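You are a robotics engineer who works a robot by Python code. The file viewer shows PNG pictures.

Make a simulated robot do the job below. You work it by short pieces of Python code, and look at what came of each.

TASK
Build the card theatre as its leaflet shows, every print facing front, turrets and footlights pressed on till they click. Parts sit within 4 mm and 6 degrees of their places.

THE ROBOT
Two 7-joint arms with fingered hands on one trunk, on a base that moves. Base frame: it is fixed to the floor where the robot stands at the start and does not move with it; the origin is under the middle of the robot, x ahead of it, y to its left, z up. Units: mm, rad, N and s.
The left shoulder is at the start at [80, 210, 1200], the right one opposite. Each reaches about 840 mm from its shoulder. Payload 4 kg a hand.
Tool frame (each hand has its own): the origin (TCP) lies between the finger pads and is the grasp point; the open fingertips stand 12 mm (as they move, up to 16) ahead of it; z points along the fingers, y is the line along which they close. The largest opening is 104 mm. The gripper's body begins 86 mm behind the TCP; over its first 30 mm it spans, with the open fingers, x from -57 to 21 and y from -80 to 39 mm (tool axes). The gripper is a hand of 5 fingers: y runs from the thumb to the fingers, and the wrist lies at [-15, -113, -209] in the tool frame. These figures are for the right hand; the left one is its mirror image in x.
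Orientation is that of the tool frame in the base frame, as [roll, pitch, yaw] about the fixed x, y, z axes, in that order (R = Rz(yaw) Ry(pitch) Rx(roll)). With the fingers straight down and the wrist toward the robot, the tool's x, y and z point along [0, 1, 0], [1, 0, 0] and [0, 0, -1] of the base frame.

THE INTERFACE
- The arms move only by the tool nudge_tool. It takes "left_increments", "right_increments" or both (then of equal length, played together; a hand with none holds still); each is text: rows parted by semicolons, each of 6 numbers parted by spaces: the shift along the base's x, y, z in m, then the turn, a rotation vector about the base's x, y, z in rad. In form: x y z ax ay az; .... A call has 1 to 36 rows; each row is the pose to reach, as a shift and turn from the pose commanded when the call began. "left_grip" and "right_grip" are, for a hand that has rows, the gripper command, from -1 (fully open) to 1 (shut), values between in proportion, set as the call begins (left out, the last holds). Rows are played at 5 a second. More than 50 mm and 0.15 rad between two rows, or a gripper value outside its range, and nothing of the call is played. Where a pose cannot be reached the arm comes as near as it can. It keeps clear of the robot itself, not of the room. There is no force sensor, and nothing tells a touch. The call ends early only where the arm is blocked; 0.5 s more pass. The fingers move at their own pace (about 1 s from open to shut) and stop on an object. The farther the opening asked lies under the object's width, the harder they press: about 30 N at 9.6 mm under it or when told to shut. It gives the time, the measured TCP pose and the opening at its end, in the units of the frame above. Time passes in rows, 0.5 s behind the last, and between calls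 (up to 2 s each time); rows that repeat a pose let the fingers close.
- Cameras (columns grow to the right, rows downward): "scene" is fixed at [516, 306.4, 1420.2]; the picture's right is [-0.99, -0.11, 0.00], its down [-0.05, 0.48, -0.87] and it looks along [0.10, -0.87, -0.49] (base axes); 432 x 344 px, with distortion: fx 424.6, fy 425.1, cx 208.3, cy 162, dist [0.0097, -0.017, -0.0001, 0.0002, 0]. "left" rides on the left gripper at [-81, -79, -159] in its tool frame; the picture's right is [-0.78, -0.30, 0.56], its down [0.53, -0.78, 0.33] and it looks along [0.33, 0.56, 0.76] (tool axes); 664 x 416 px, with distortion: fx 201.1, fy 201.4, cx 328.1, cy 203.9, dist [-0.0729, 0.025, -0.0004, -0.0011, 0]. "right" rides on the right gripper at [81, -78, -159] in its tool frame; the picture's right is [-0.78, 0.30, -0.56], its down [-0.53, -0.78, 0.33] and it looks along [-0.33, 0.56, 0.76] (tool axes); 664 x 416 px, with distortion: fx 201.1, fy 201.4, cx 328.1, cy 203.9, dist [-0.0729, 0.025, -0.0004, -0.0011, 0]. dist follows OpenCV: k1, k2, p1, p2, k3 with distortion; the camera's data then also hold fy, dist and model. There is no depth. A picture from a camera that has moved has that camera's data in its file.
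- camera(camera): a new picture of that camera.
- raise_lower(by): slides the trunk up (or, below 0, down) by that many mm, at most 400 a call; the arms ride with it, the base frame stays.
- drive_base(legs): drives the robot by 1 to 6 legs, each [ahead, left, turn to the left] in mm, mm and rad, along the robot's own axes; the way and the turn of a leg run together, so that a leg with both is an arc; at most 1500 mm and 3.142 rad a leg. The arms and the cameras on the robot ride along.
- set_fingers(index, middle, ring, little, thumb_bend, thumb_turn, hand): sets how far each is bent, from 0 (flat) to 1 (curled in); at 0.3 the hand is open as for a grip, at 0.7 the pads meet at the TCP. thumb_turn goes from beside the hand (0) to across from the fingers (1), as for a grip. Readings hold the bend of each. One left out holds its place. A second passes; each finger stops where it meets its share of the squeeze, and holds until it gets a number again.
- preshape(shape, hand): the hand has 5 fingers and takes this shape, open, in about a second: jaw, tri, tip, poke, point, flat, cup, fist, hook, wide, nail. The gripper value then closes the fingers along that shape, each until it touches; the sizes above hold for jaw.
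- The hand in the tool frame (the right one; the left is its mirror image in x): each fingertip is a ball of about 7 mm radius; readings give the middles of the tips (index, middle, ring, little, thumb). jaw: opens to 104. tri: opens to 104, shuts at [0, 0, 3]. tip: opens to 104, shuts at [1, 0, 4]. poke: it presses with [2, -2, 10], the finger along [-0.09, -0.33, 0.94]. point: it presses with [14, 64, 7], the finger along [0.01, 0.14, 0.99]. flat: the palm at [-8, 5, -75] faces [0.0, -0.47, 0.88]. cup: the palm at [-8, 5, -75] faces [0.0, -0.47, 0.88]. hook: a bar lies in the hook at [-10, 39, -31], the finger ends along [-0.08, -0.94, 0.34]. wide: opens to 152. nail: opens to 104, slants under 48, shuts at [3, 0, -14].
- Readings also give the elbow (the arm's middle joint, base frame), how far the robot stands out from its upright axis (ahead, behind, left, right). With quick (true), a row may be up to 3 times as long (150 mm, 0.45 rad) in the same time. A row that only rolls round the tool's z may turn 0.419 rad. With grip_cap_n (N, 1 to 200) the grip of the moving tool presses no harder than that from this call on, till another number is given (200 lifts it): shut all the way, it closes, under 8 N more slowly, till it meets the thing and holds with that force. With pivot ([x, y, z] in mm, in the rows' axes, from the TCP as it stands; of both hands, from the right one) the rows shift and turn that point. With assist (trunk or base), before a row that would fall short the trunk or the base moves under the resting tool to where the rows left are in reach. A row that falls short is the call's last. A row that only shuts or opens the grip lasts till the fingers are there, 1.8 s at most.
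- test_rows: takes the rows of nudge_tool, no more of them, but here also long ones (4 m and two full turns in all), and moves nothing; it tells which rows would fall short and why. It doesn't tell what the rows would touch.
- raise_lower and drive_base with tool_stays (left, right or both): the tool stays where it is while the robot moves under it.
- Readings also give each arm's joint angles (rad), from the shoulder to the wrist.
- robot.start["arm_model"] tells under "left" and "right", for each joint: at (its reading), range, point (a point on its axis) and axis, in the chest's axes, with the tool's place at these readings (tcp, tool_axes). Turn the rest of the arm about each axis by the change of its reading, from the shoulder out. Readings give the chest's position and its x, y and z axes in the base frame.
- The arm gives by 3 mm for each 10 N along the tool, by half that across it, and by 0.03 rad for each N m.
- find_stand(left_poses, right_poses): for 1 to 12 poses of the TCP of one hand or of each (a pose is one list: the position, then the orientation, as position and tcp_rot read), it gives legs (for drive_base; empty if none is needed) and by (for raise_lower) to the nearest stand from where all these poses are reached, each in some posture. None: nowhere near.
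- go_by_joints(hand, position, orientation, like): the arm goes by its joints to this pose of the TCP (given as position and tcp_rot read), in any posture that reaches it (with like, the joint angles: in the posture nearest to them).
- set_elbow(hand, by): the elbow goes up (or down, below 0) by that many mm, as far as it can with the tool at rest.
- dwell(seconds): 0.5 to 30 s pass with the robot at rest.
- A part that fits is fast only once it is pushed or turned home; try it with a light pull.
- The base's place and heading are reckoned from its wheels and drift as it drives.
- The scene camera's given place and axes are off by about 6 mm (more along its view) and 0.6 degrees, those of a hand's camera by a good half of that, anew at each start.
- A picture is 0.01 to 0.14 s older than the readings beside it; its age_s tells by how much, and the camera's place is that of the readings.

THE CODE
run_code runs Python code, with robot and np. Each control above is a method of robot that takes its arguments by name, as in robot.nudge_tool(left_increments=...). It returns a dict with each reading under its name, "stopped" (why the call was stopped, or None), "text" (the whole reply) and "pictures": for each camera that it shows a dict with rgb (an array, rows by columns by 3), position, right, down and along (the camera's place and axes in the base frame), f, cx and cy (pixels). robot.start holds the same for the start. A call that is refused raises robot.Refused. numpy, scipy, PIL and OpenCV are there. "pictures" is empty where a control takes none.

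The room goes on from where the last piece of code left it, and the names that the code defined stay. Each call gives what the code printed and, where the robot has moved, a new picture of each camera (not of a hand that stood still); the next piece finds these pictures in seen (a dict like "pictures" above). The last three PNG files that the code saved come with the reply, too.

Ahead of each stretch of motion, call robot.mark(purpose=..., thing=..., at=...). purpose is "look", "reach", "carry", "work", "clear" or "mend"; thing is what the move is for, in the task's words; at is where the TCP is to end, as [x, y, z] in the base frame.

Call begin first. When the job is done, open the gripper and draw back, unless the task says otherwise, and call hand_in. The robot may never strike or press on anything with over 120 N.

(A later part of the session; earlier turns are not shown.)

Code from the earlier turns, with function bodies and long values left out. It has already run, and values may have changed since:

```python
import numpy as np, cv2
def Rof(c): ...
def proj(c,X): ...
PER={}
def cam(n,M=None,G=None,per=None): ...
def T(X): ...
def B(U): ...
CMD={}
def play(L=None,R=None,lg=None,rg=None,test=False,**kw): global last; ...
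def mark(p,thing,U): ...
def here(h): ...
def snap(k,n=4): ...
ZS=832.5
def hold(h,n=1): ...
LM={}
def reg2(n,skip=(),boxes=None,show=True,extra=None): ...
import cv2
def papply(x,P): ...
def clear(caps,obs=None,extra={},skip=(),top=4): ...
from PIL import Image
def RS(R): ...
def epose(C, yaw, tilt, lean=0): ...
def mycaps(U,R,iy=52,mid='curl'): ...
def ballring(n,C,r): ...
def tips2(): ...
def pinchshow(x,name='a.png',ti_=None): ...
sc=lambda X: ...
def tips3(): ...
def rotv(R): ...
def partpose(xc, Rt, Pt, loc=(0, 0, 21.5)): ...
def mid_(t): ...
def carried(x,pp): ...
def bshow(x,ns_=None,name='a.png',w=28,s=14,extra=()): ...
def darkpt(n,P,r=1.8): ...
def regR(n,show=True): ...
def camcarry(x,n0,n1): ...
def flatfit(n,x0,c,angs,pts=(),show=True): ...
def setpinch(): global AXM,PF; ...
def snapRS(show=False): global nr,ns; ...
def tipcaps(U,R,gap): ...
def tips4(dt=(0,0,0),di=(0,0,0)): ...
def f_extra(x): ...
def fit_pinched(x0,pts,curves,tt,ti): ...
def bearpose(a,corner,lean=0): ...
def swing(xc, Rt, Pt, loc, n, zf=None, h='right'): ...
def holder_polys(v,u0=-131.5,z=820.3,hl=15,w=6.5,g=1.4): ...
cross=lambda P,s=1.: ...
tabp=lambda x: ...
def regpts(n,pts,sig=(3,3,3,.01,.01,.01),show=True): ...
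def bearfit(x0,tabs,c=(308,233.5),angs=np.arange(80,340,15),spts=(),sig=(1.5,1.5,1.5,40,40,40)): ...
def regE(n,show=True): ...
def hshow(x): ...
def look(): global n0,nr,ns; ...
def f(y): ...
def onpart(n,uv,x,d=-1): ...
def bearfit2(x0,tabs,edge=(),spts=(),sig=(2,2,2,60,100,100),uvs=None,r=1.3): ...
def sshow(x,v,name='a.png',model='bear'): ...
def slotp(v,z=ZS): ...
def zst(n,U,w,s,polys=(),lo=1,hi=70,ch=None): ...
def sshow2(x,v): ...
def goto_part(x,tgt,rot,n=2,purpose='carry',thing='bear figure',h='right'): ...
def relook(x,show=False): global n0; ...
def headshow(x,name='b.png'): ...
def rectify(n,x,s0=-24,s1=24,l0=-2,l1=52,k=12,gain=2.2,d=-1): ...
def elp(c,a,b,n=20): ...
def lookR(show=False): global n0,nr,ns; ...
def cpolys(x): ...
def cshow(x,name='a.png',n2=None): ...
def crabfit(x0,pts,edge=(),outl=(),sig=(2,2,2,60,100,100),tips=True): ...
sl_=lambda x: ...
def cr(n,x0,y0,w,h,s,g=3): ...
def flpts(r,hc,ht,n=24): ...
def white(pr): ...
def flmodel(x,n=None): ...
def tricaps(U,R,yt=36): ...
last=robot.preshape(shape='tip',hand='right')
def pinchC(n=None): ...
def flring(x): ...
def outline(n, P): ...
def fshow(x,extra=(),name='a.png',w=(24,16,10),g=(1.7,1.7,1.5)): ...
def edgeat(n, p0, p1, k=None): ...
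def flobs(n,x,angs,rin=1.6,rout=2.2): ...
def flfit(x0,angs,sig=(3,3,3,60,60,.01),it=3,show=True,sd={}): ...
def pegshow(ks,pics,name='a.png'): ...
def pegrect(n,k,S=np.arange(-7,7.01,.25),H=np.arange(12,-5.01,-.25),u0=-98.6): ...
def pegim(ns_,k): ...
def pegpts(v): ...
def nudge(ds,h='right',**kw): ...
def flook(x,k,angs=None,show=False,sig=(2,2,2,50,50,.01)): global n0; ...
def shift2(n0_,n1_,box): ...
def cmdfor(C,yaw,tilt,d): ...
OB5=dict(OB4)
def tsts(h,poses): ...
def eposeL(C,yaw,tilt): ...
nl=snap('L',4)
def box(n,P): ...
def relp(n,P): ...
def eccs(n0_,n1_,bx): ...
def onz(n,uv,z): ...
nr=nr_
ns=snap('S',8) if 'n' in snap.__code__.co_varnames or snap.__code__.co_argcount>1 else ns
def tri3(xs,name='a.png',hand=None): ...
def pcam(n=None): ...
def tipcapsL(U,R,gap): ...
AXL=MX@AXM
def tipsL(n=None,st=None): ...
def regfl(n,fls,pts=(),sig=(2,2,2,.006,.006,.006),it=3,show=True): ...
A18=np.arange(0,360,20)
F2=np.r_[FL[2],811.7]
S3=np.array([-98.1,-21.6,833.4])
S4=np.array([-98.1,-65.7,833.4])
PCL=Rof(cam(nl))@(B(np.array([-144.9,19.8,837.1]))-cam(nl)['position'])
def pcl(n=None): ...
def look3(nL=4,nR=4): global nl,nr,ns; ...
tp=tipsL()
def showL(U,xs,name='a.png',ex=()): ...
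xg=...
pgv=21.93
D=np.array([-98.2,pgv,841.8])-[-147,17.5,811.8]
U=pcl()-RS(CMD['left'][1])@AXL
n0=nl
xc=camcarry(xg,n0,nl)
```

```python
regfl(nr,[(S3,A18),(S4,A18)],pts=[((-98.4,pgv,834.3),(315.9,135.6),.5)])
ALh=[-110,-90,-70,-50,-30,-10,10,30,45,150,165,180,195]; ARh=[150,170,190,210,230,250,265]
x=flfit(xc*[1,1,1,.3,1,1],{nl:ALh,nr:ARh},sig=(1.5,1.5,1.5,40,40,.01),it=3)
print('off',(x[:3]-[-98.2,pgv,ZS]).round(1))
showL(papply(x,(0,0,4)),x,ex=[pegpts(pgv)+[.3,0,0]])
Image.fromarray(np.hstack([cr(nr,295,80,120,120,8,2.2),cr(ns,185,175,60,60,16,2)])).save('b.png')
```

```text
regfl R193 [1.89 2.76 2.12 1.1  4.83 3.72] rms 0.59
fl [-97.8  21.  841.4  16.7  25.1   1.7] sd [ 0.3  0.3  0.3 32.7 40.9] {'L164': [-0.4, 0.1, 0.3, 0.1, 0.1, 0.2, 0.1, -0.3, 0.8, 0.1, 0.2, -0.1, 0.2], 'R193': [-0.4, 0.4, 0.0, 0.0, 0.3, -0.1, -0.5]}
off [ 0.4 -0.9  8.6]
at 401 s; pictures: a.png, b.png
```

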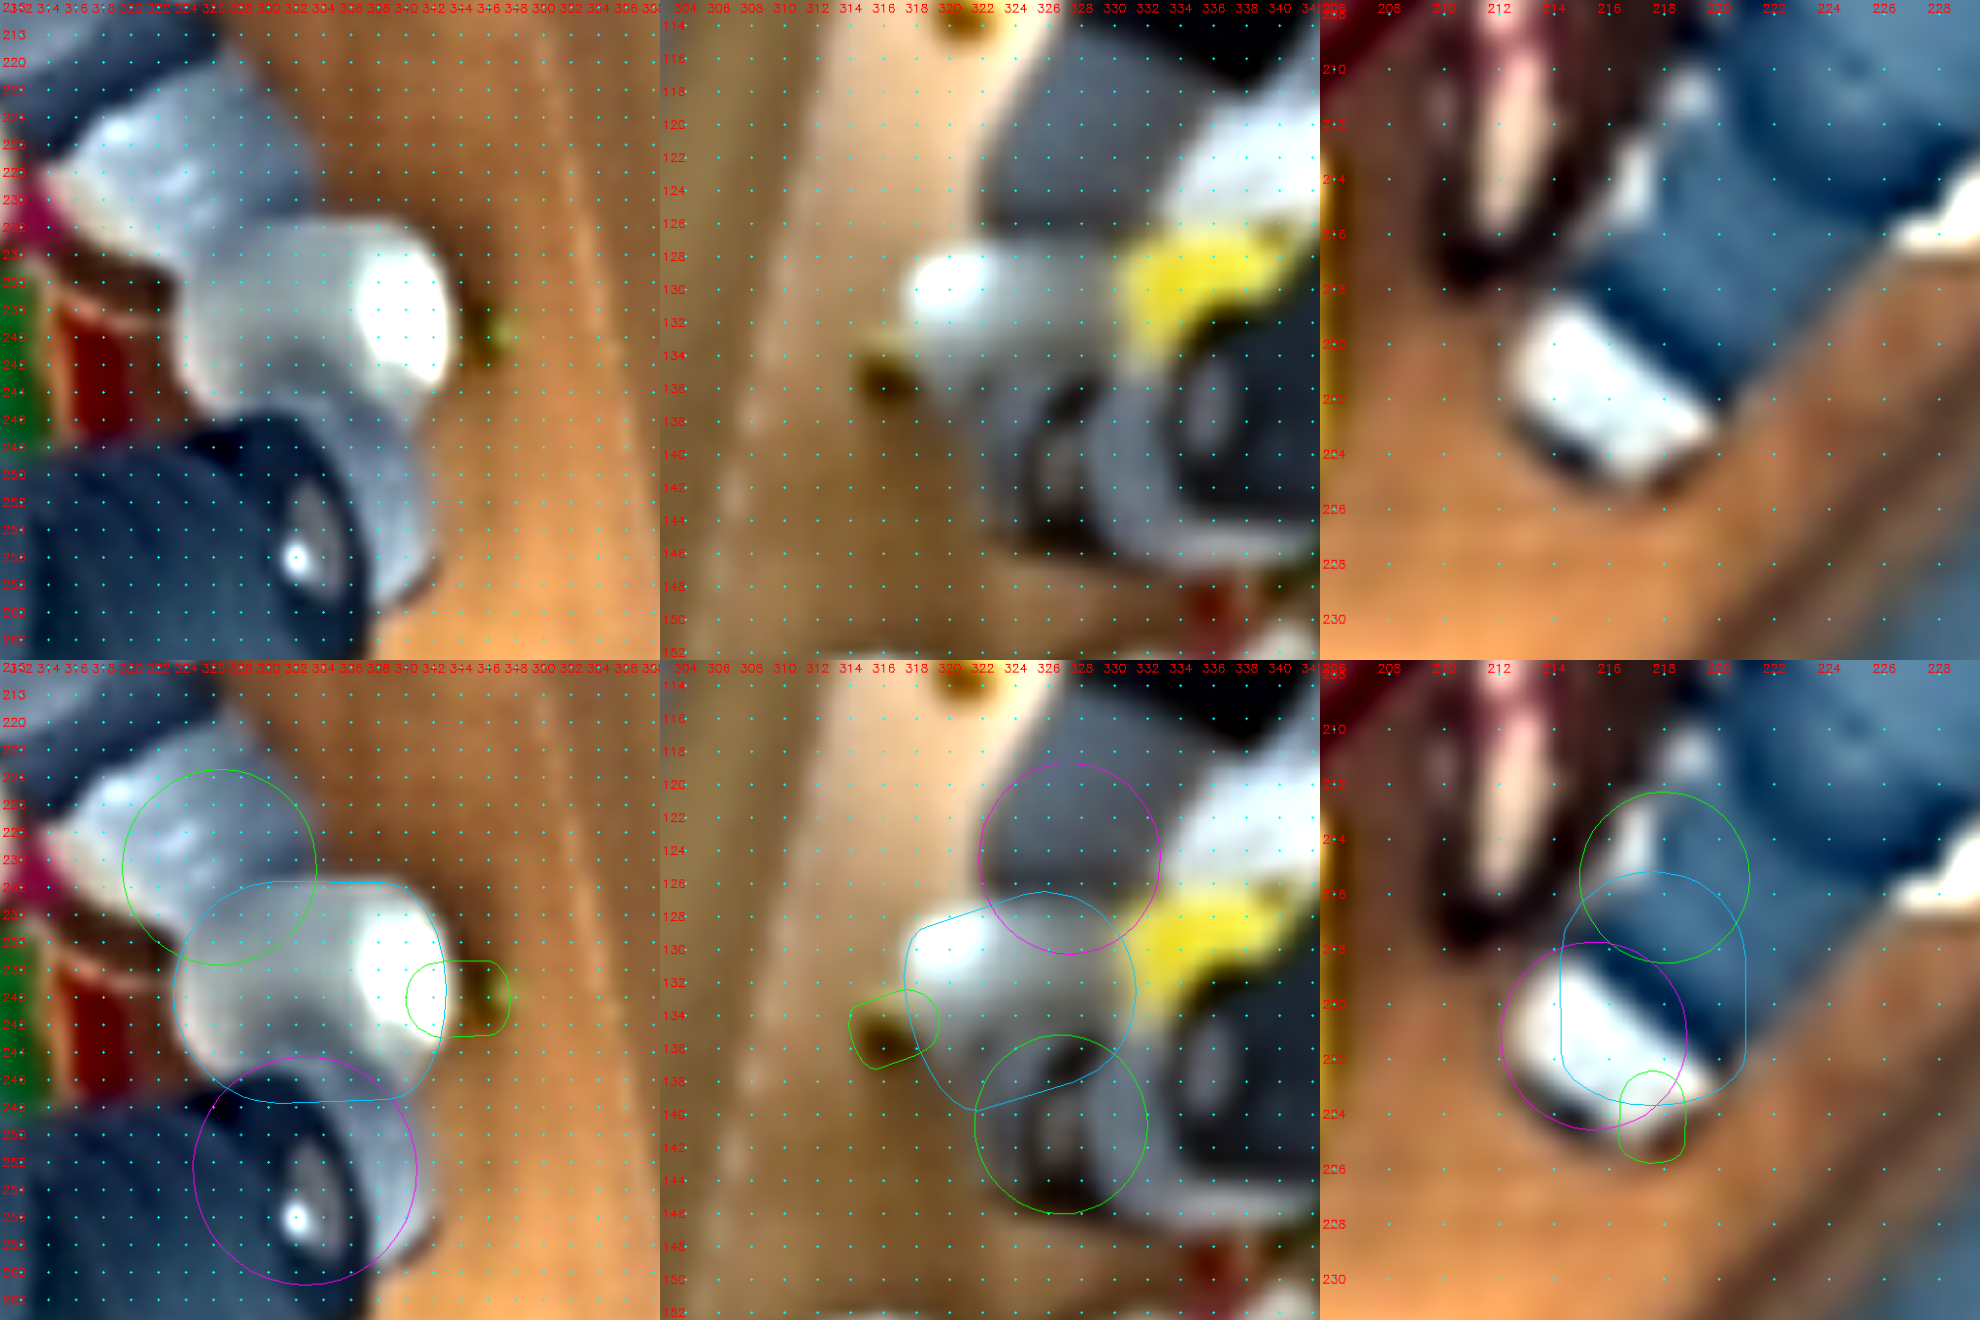

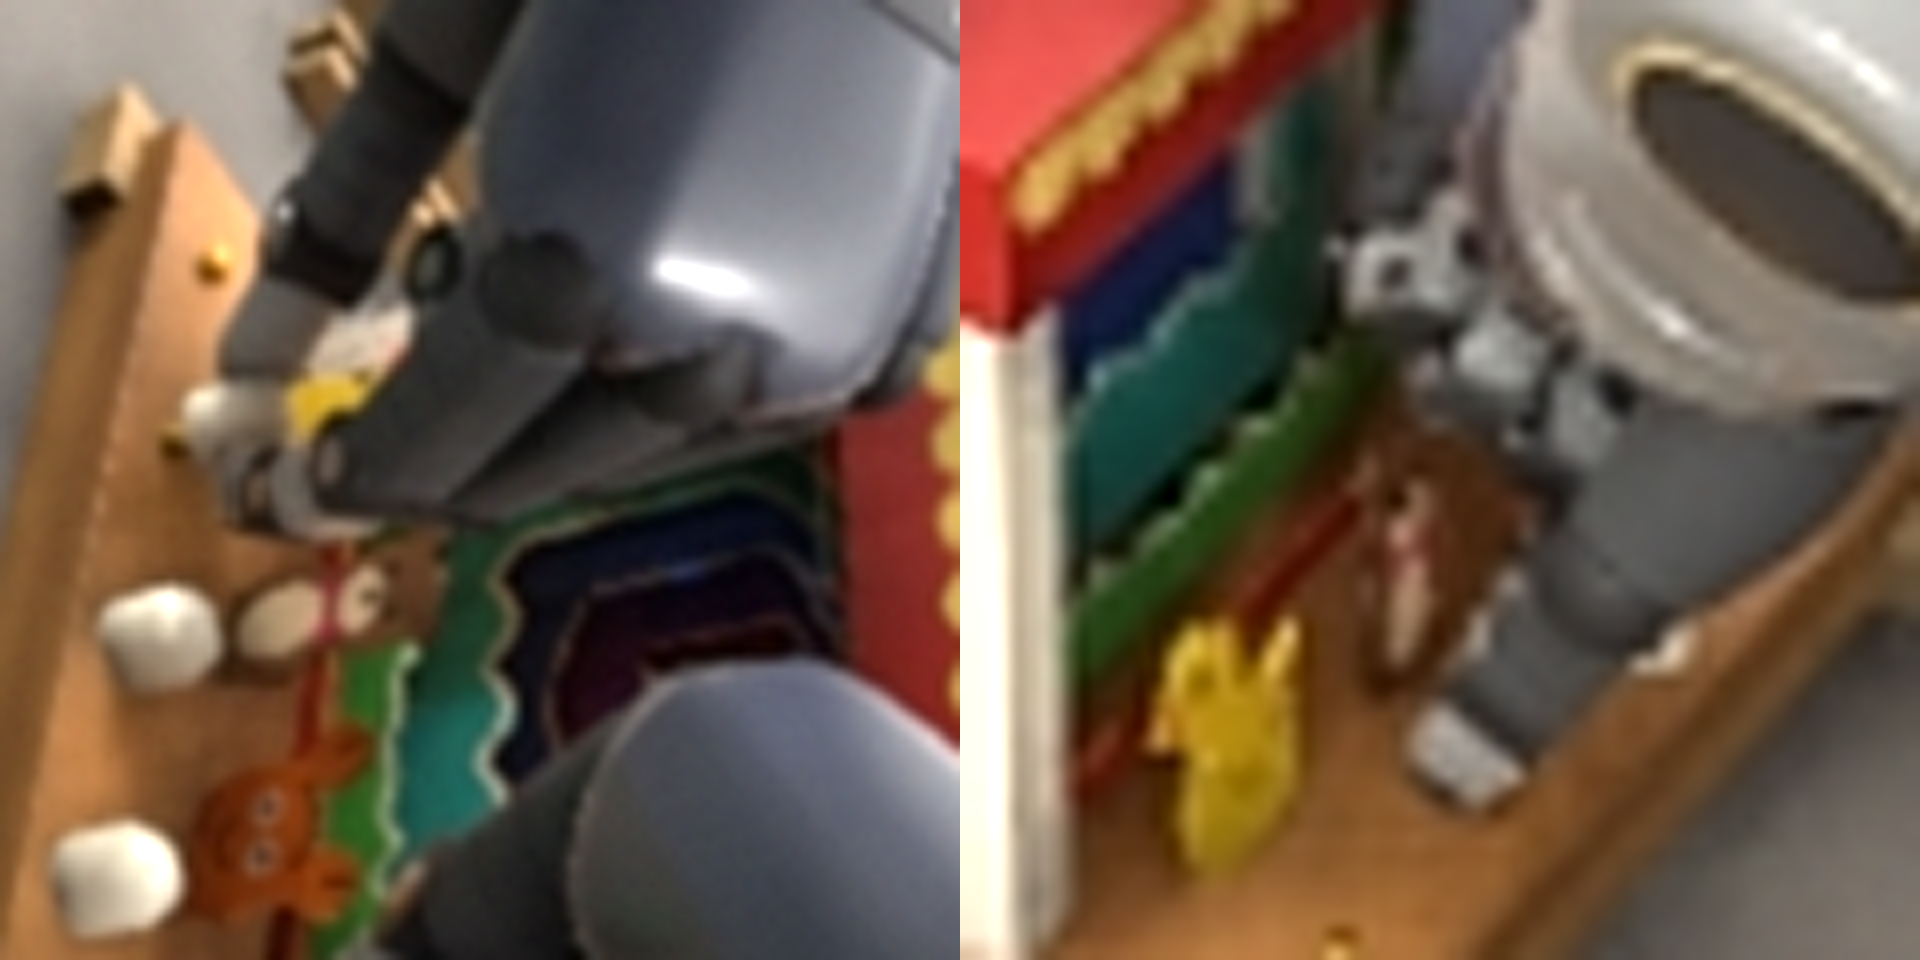

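```python
mark('carry','footlight',here('left')+[-.3,.9,-5.6])
nudge([(-.3,.9,-0.5),(-.3,.9,-3),(-.3,.9,-5.6)],'left')
print(last['left_fingertips'][0],last['left_fingertips'][4])
n0=nl; look3(); reg2(nl,skip=('back','right'),show=True)
xc=camcarry(x,n0,nl); print(xc.round(1),pcl().round(1))
x=flfit(xc,{nl:ALh,nr:ARh},sig=(1.5,1.5,1.5,40,40,.01),it=3)
print('off',(x[:3]-[-98.2,pgv,ZS]).round(1))
showL(papply(x,(0,0,4)),x,ex=[pegpts(pgv)+[.3,0,0]])
```

```text
t 402.1 chest z 1291.9
left at [-99.2   21.94 848.5 ] off [-0.2   0.54  3.17] rot off [ 0.3  -1.18 -1.02] gap 11.4 q [ 0.54 -0.34 -0.75  1.85  0.28 -0.98 -1.44] elb [-498.  164. 1014.]
[-0.6, 12.8, 3.3] [0.2, -12.0, 3.1]
pic L165
pic R194
pic S149
L165 per [-0.41  0.63 -0.05 -0.82 -0.54  0.27] peg1:2/0.4 front:8/0.2 left:4/0.0
[-97.5  22.7 837.8  19.8  17.6   1.3] [-96.6  23.1 846.2]
fl [-98.   22.2 838.6   1.4  41.7   1.3] sd [ 0.4  0.3  0.3 37.2 43.2] {'L165': [-0.6, 0.1, 0.5, 0.2, 0.1, 0.2, 0.4, -0.1, 1.2, 0.3, 0.0, 0.2, 0.4], 'R194': [-0.2, -0.2, 0.3, 0.1, 0.3, -0.3, -0.4]}
off [0.2 0.3 5.8]
at 402 s; pictures: scene, left, a.png
```

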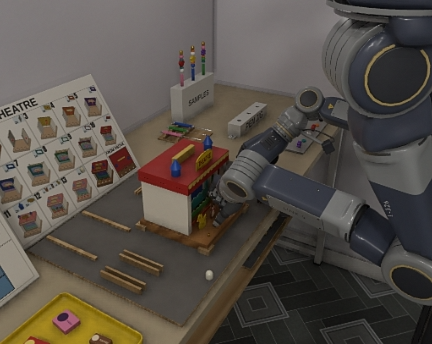

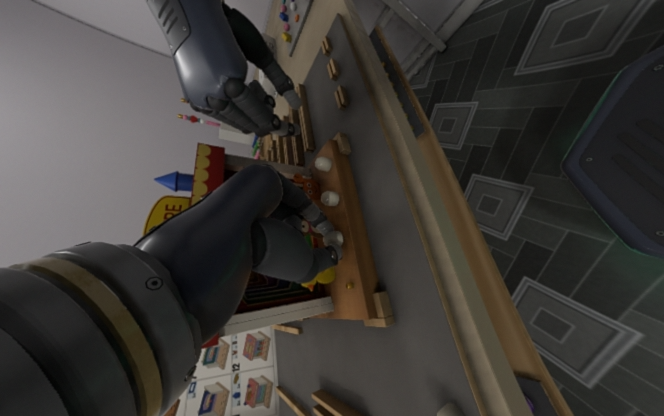

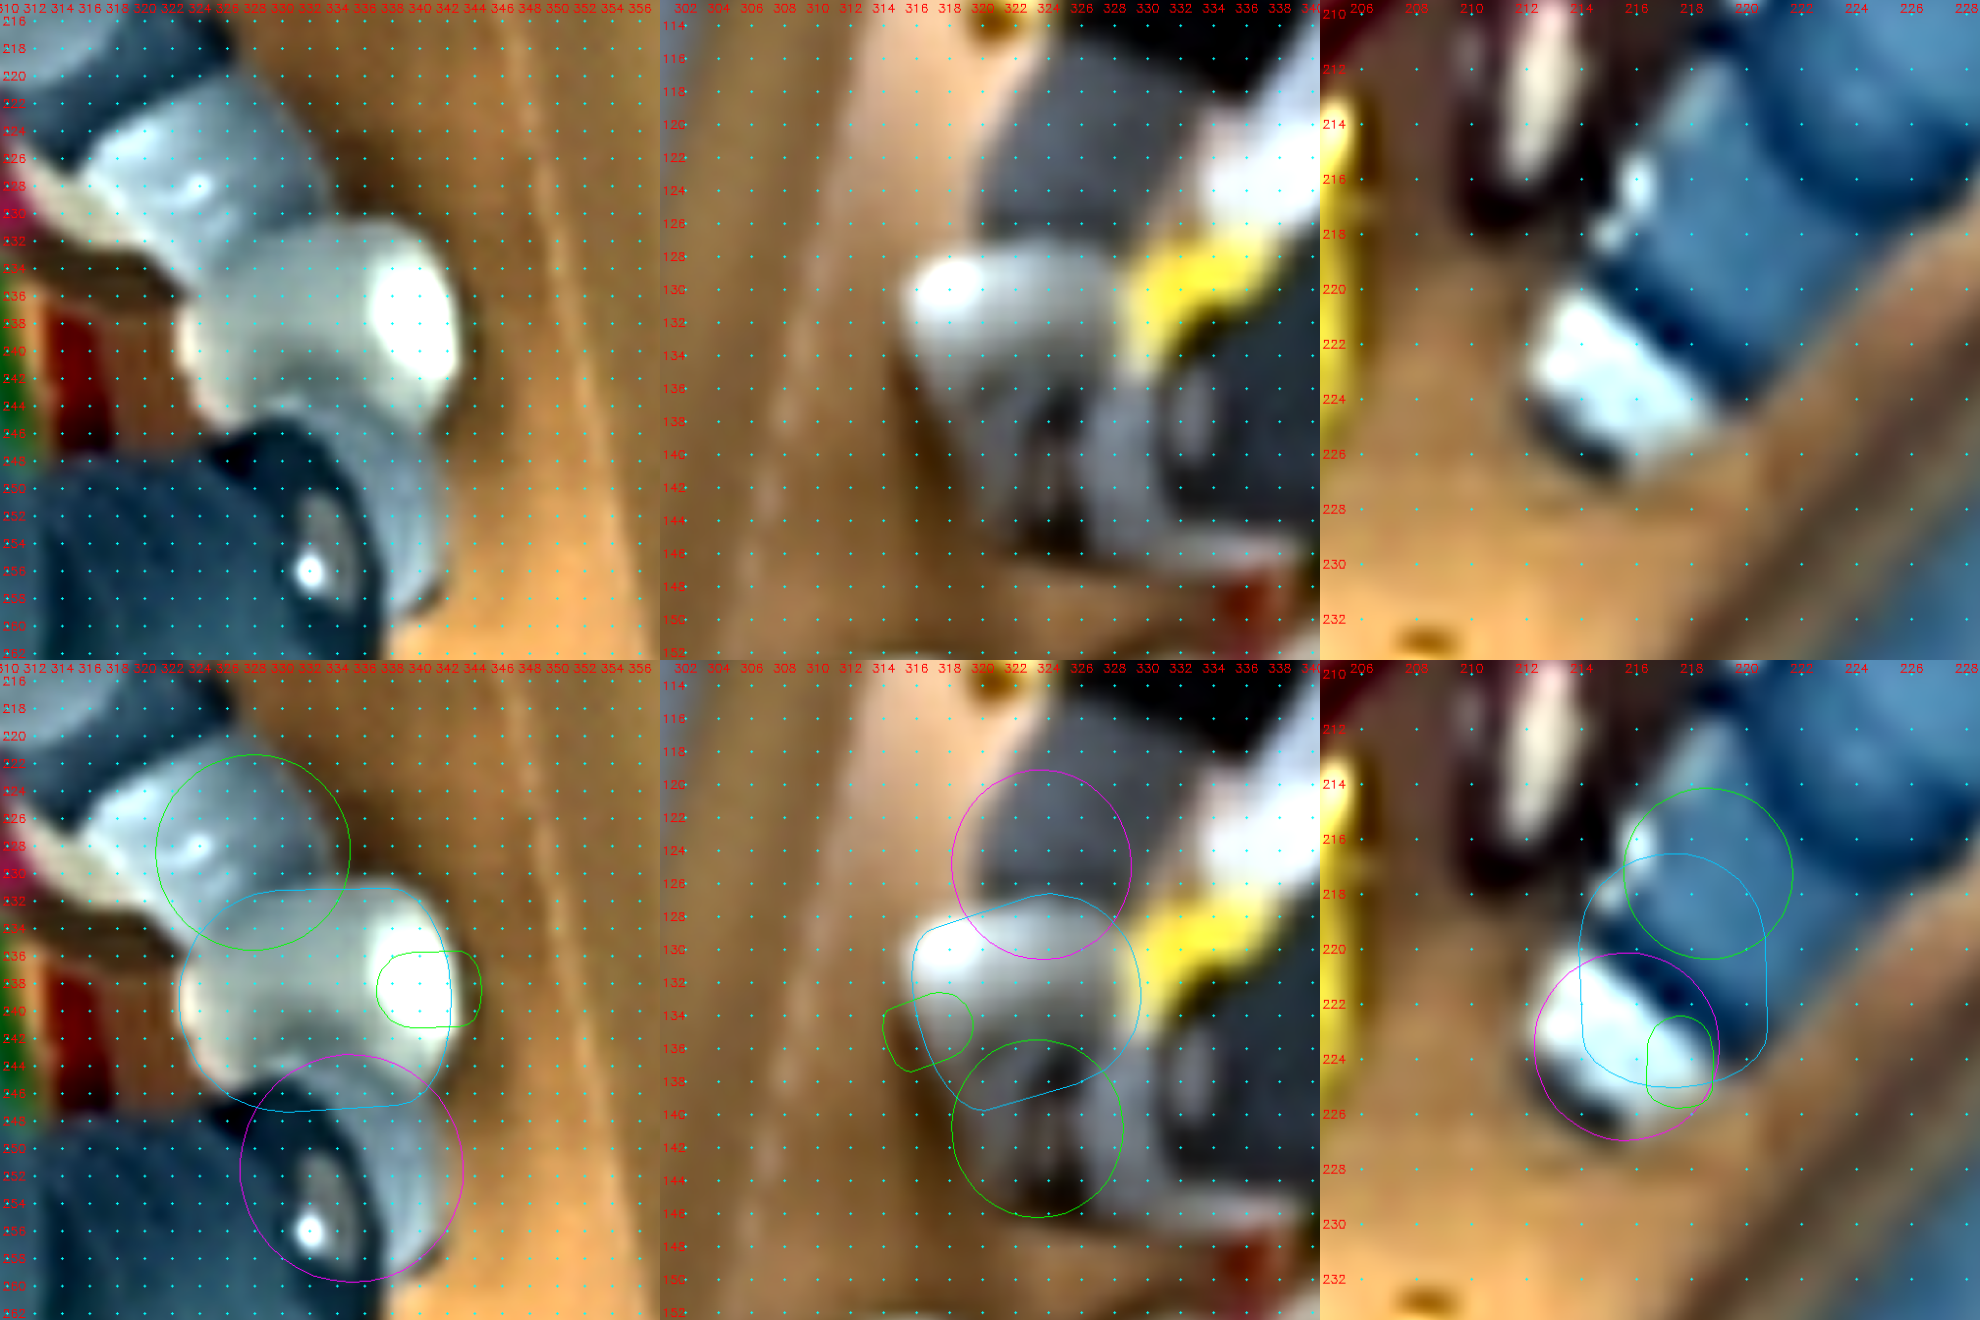

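```python
mark('carry','footlight',here('left')+[-.3,0,-2])
nudge([(-.3,-.1,-2)],'left')
print(last['left_fingertips'][0],last['left_fingertips'][4])
n0=nl; nr0=nr; look3(); reg2(nl,skip=('back','right'),show=True)
xc=camcarry(x,n0,nl); print(xc.round(1),pcl().round(1))
x=flfit(x-[0,0,.7,0,0,0],{nl:ALh,nr:ARh},sig=(1.5,1.5,1.5,40,40,.01),it=3)
print('off',(x[:3]-[-98.2,pgv,ZS]).round(1),shift2(nr0,nr,(312,125,322,136)))
showL(papply(x,(0,0,4)),x,ex=[pegpts(pgv)+[.3,0,0]])
```

```text
t 402.5 chest z 1291.9
left at [-98.9   22.51 848.6 ] off [0.39 1.21 5.27] rot off [-0.92 -3.57 -0.9 ] gap 11.4 q [ 0.54 -0.34 -0.75  1.85  0.28 -0.98 -1.44] elb [-501.  161. 1015.]
[-0.6, 12.8, 3.3] [0.2, -12.0, 3.1]
pic L166
pic R195
pic S150
L166 per [-0.34  0.34  0.14  0.01 -0.35  0.41] peg1:2/0.4 front:7/0.3 left:3/0.2
[-99.   21.9 838.3  -0.4  41.7   1.4] [-97.6  22.8 845.9]
fl [-98.2  21.9 838.1  -3.1  56.7   1.3] sd [ 0.3  0.3  0.2 32.9 37.4] {'L166': [-0.5, 0.1, 0.7, 0.1, 0.2, 0.2, 0.1, -0.0, 0.6, 0.0, 0.1, 0.0, 0.3], 'R195': [-0.3, -0.2, 0.1, 0.0, 0.3, -0.2, -0.4]}
off [-0.  -0.1  5.3] [-0.37  0.06]
at 403 s; pictures: scene, a.png
```

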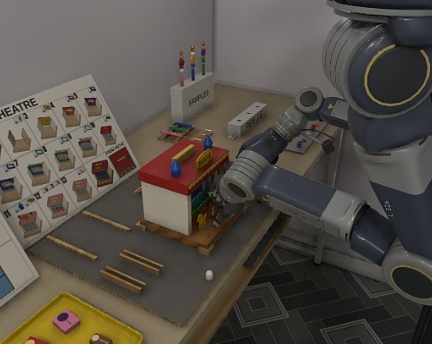

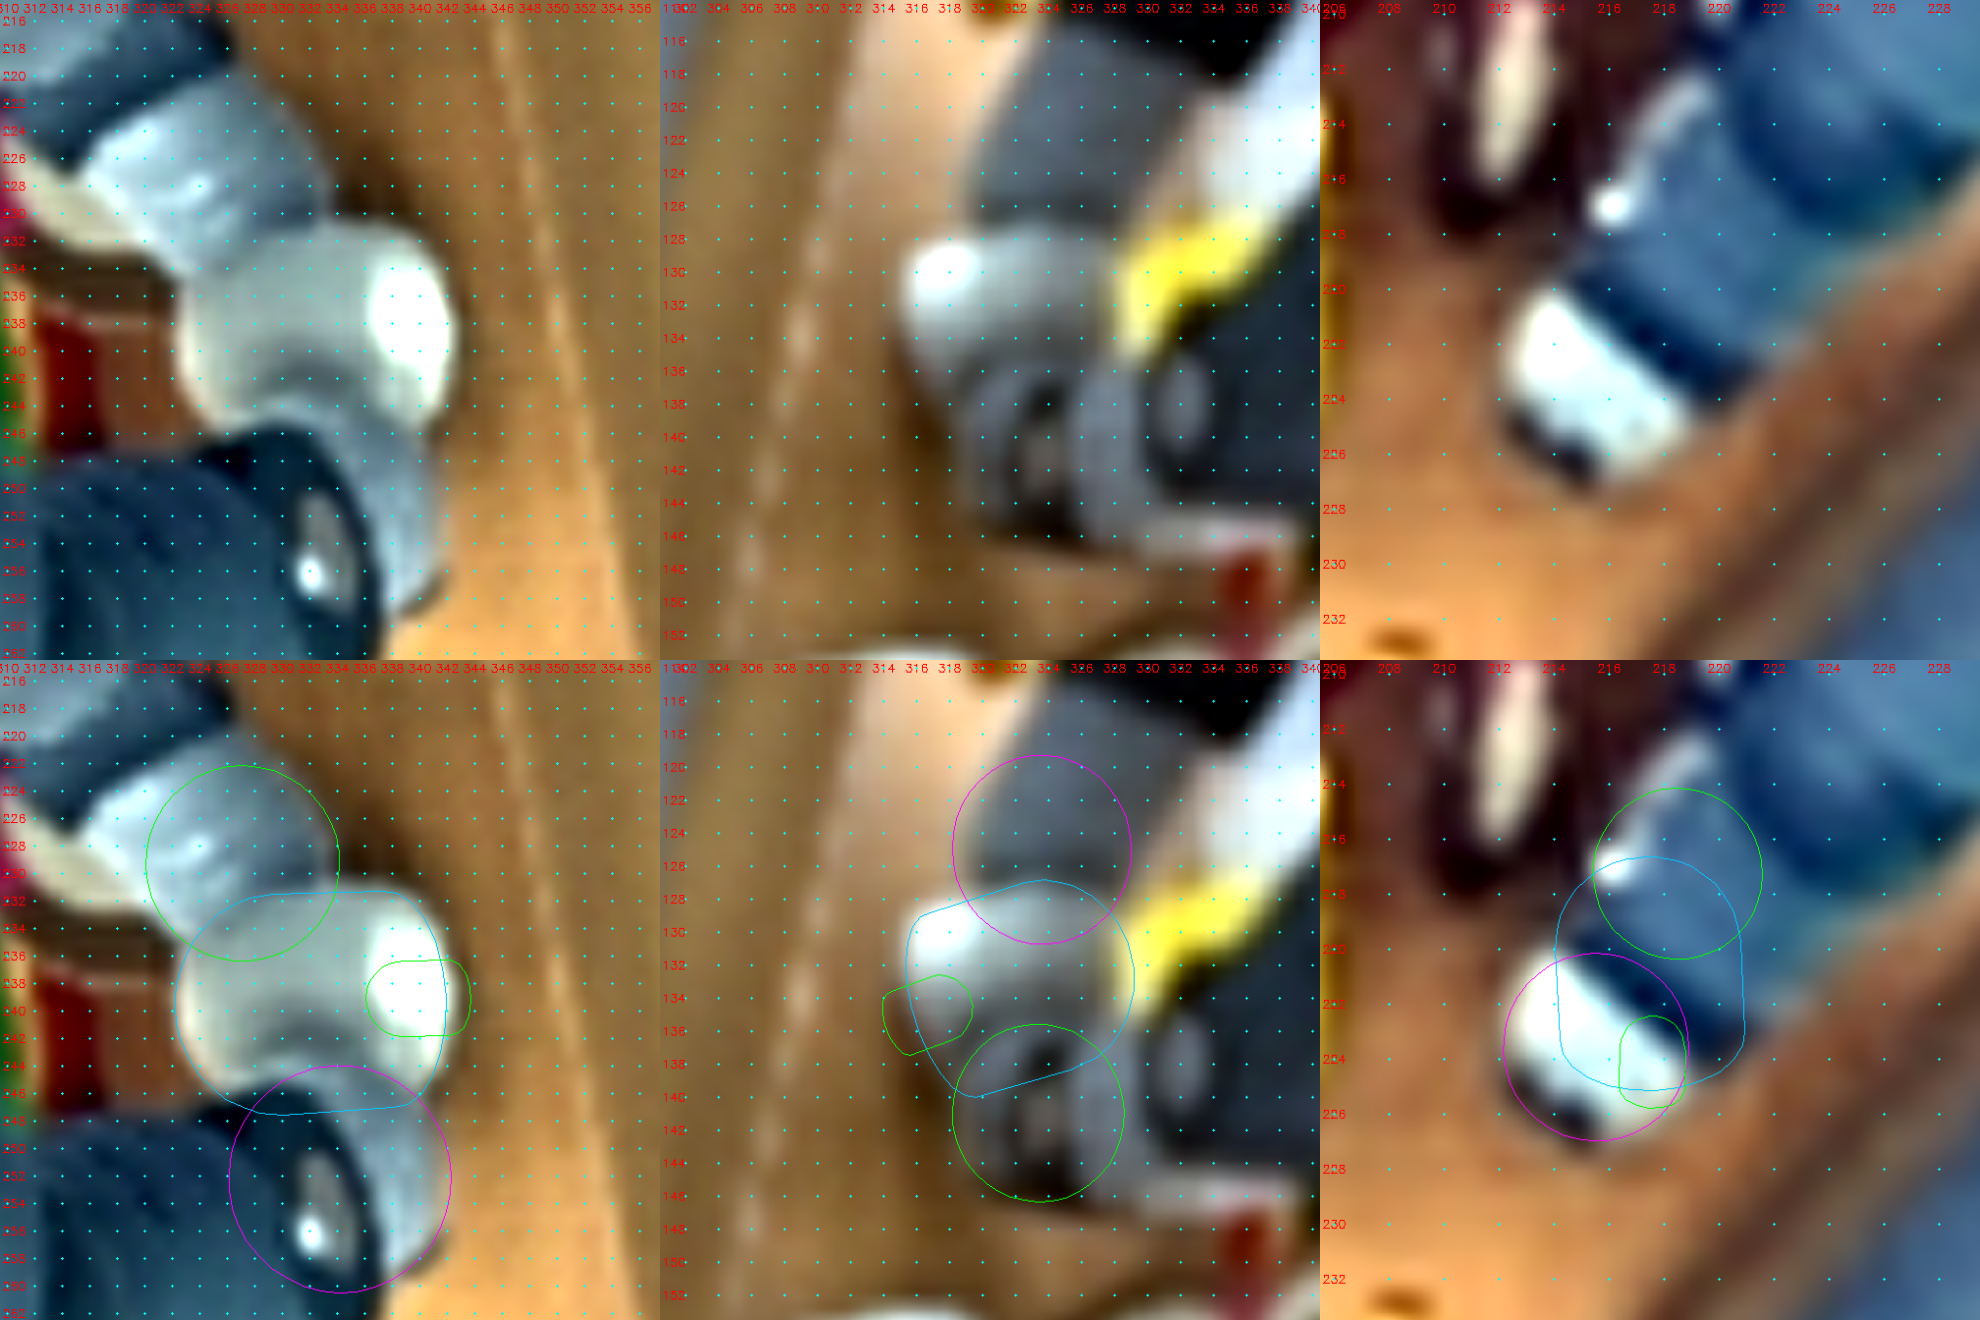

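```python
for S_ in(S3,S4):
    flfit(np.r_[S_,0,0,0],{nl:ALh,nr:ARh},sig=(1.5,1.5,1.5,.01,.01,.01),it=3); flfit(np.r_[S_,0,0,0],{nl:A18,nr:A18},sig=(1.5,1.5,1.5,.01,.01,.01),it=3)
cp=T(cam(nl)['position']); dl=cp-papply(x,(0,0,7)); dl/=np.linalg.norm(dl); print(dl.round(2))
for n_ in(nl,nr,ns):
    print(n_,[(proj(cam(n_),B(x[:3]+d_))-proj(cam(n_),B(x[:3]))).round(2) for d_ in list(np.eye(3))+[dl]])
nr_=snap('R',12); PER[nr_]=PER[nr].copy(); nr=nr_
ims=[]
for t in(-2,0,2):
    xx=np.r_[x[:3]+dl*t,0,0,0]; print(t,xx[:3].round(1))
    ims.append(zst(nr,papply(x,(0,0,5)),11,30,[outline(nr,flring(xx))],lo=1,hi=97)[:660,:660])
ims2=[zst(nr,S_+[0,0,5],11,30,[outline(nr,flring(np.r_[S_,0,0,0]))],lo=1,hi=97)[:660,:660] for S_ in(S3,S4)]+[zst('R190',(-98.3,pgv,838),11,30,[outline('R190',pegpts(pgv)+[.3,0,0])],lo=0,hi=100)[:660,:660]]
Image.fromarray(np.vstack([np.hstack(ims),np.hstack(ims2)])).save('a.png')
```

```text
fl [-98.3 -22.  833.9   0.   -0.   -0. ] sd [0.2 0.2 0.2 0.  0. ] {'L166': [0.0, 0.1, -0.0, -0.2, -0.3, 0.1, 0.3, -0.0, -0.3, -0.0, 0.4, 0.1, -0.0], 'R195': [0.7, -0.2, 0.2, 0.0, 0.1, 0.0, -0.1]}
fl [-98.5 -22.1 833.9   0.    0.   -0. ] sd [0.1 0.1 0.1 0.  0. ] {'L166': [0.0, 0.1, -0.2, -0.2, -0.1, -0.0, 0.2, -0.1, 0.5, 0.2, -0.1, 0.3, -0.0, 0.2, -0.1, -0.2, -0.5, -0.1], 'R195': [-0.4, 0.0, 0.1, 0.0, -0.1, -0.2, -0.4, 0.7, 0.5, -0.2, 0.1, 0.2, 0.0, -0.0, -0.2, 0.0, -0.0, -0.1]}
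fl [-98.3 -65.8 834.    0.   -0.   -0. ] sd [0.2 0.2 0.2 0.  0. ] {'L166': [0.0, -0.0, -0.1, -0.3, -0.5, -0.0, -0.1, -0.4, -0.3, -0.3, -0.0, 0.2, -0.1], 'R195': [0.5, 0.8, -0.1, 0.2, 0.1, 0.0, 0.1]}
fl [-98.6 -66.  834.    0.    0.    0. ] sd [0.2 0.1 0.2 0.  0. ] {'L166': [-0.1, -0.3, -0.2, -0.5, -0.2, -0.1, -0.1, -0.2, 0.1, 0.2, -0.2, 0.3, -0.3, -0.1, -0.3, -0.2, -0.6, -0.2], 'R195': [-0.1, -0.1, -0.1, 0.1, -0.0, 0.1, -0.2, -0.3, 0.5, 0.5, -0.1, 0.0, 0.1, 0.1, -0.0, -0.1, 0.0, -0.1]}
[-0.81  0.22  0.54]
L166 [array([-0.55,  0.29]), array([0.19, 1.  ]), array([-0.85,  0.02]), array([ 0.03, -0.  ])]
R195 [array([0.39, 0.49]), array([ 0.1 , -0.54]), array([ 0.61, -0.22]), array([ 0.03, -0.63])]
S150 [array([-0.39, -0.13]), array([-0.21,  0.23]), array([ 0.  , -0.36]), array([ 0.27, -0.03])]
pic R196
-2 [-96.6  21.4 837. ]
0 [-98.2  21.9 838.1]
2 [-99.9  22.3 839.2]
at 403 s; pictures: a.png
```

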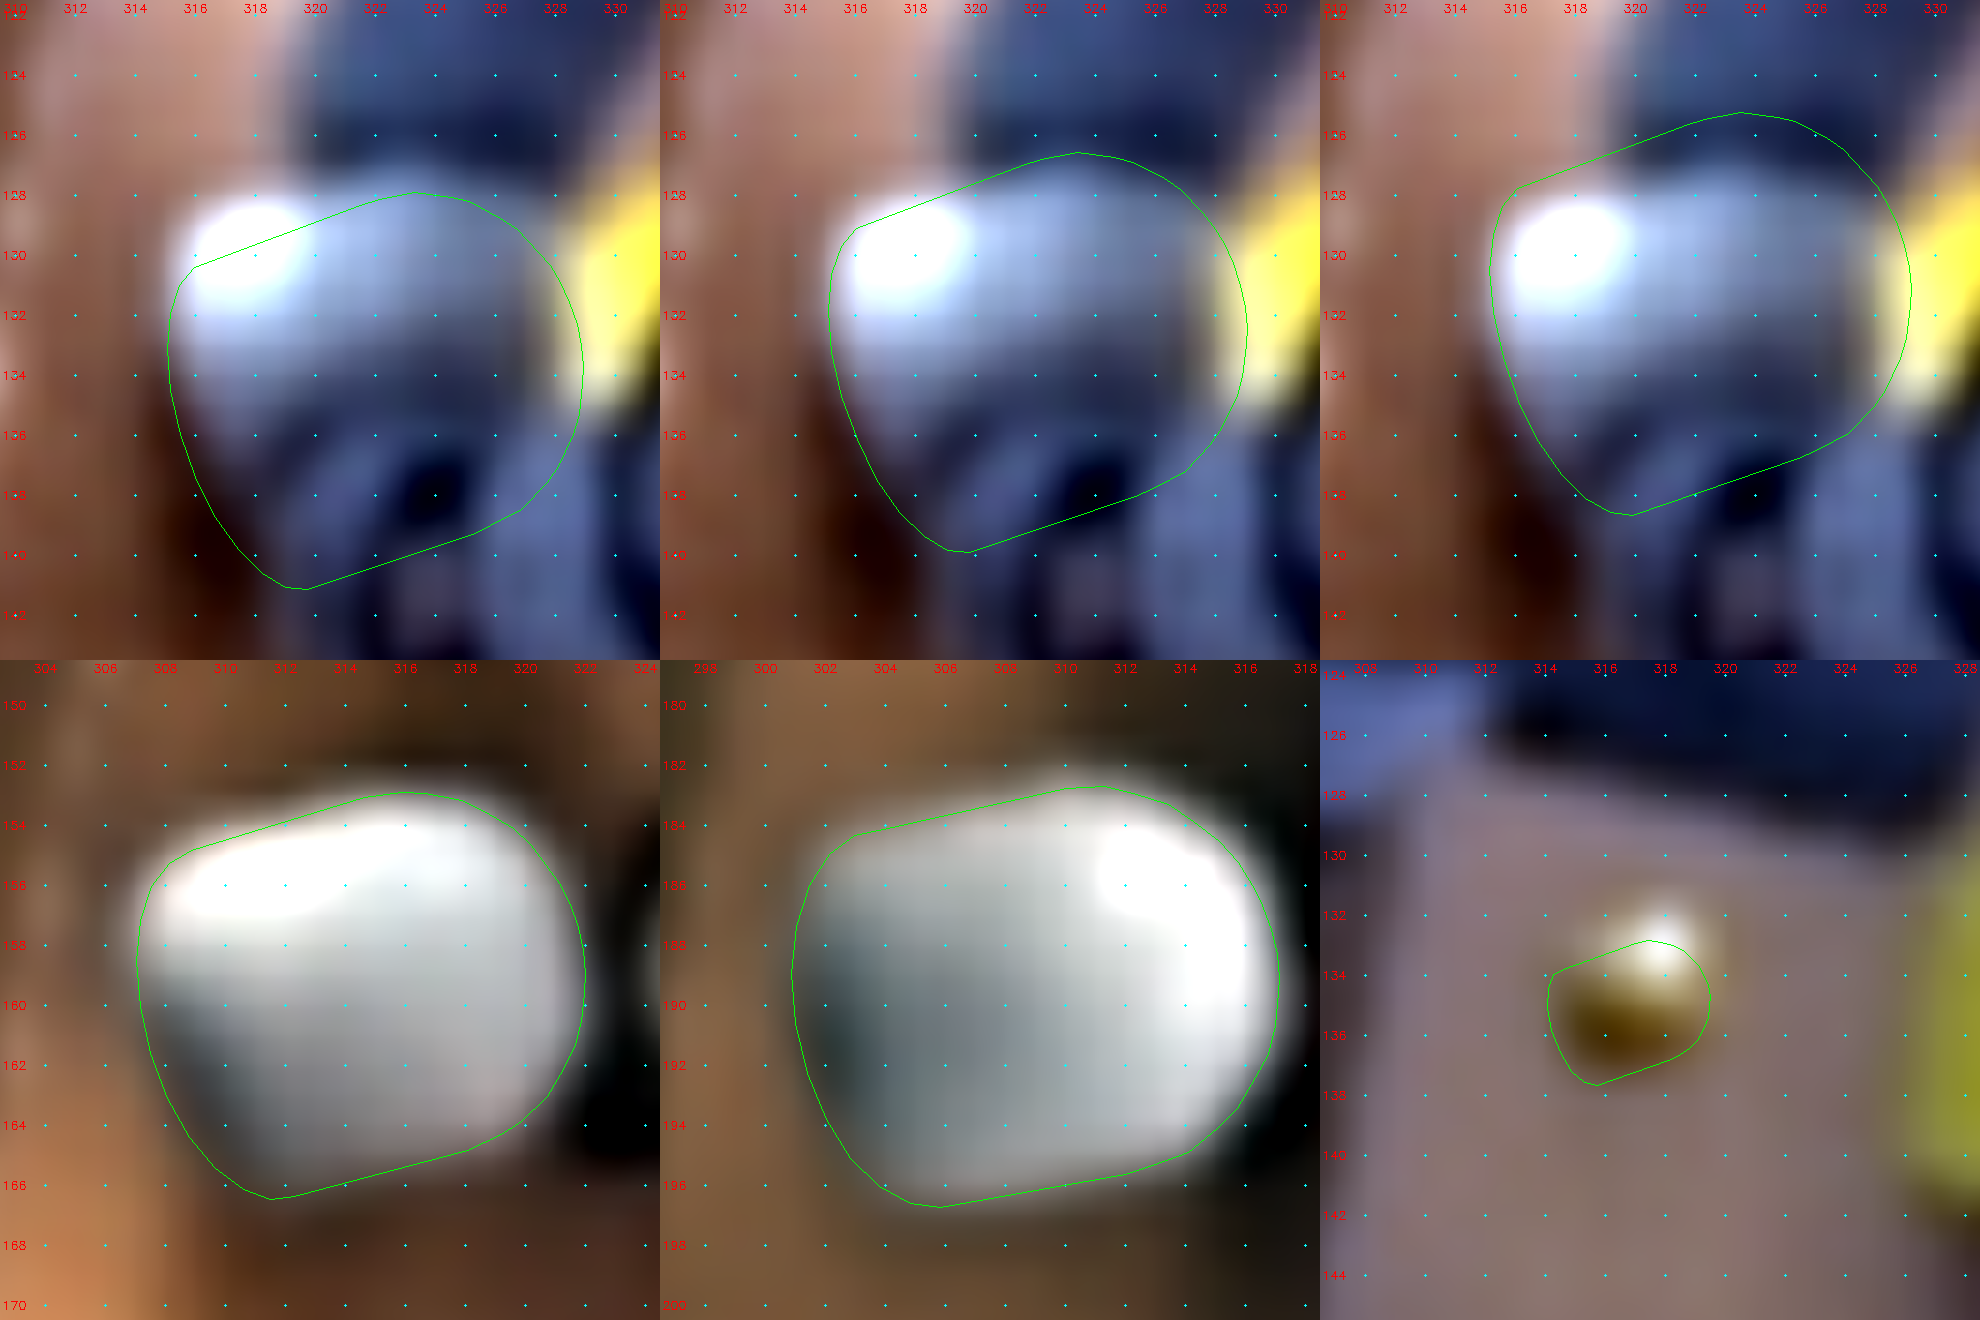

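```python
mark('work','footlight',here('left')+[0,0,-5])
nudge([(0,0,0),(0,0,-1),(0,0,-3),(0,0,-5)],'left',grip_cap_n=20)
print(last['left_fingertips'][0],last['left_fingertips'][4])
n0=nl; nr0=nr; look3(); reg2(nl,skip=('back','right'),show=True)
print(pcl().round(1))
x=flfit([-98.3,pgv,836,0,0,0],{nl:ALh,nr:ARh},sig=(1.5,1.5,2.5,40,40,.01),it=4)
print('off',(x[:3]-[-98.2,pgv,ZS]).round(1))
showL(papply(x,(0,0,4)),x,ex=[pegpts(pgv)+[.3,0,0]])
```

```text
t 403.5 chest z 1290.7
left at [-99.71  22.59 845.2 ] off [-0.41  1.29  6.87] rot off [-0.14 -6.47 -1.91] gap 10.1 q [ 0.53 -0.35 -0.74  1.84  0.28 -0.96 -1.46] elb [-501.  162. 1014.]
[-0.6, 12.8, 3.3] [1.6, -9.8, 1.5]
pic L167
pic R197
pic S151
L167 per [-0.66 -0.04  0.36  1.05 -0.84  0.54] peg1:2/0.2 front:6/0.3 left:4/0.2
[-97.2  23.3 842.1]
fl [-97.9  21.9 835.6   6.5  60.7   0. ] sd [ 0.5  0.3  0.3 35.2 60.2] {'L167': [-1.0, -0.0, 0.5, 0.2, 0.0, 0.1, 0.0, -0.2, 0.8, 0.2, -0.1, -0.0, 0.2], 'R197': [0.6, -0.2, -0.0, 0.0, 0.6, -0.1, -0.3]}
off [ 0.3 -0.1  2.7]
at 403 s; pictures: scene, left, a.png
```

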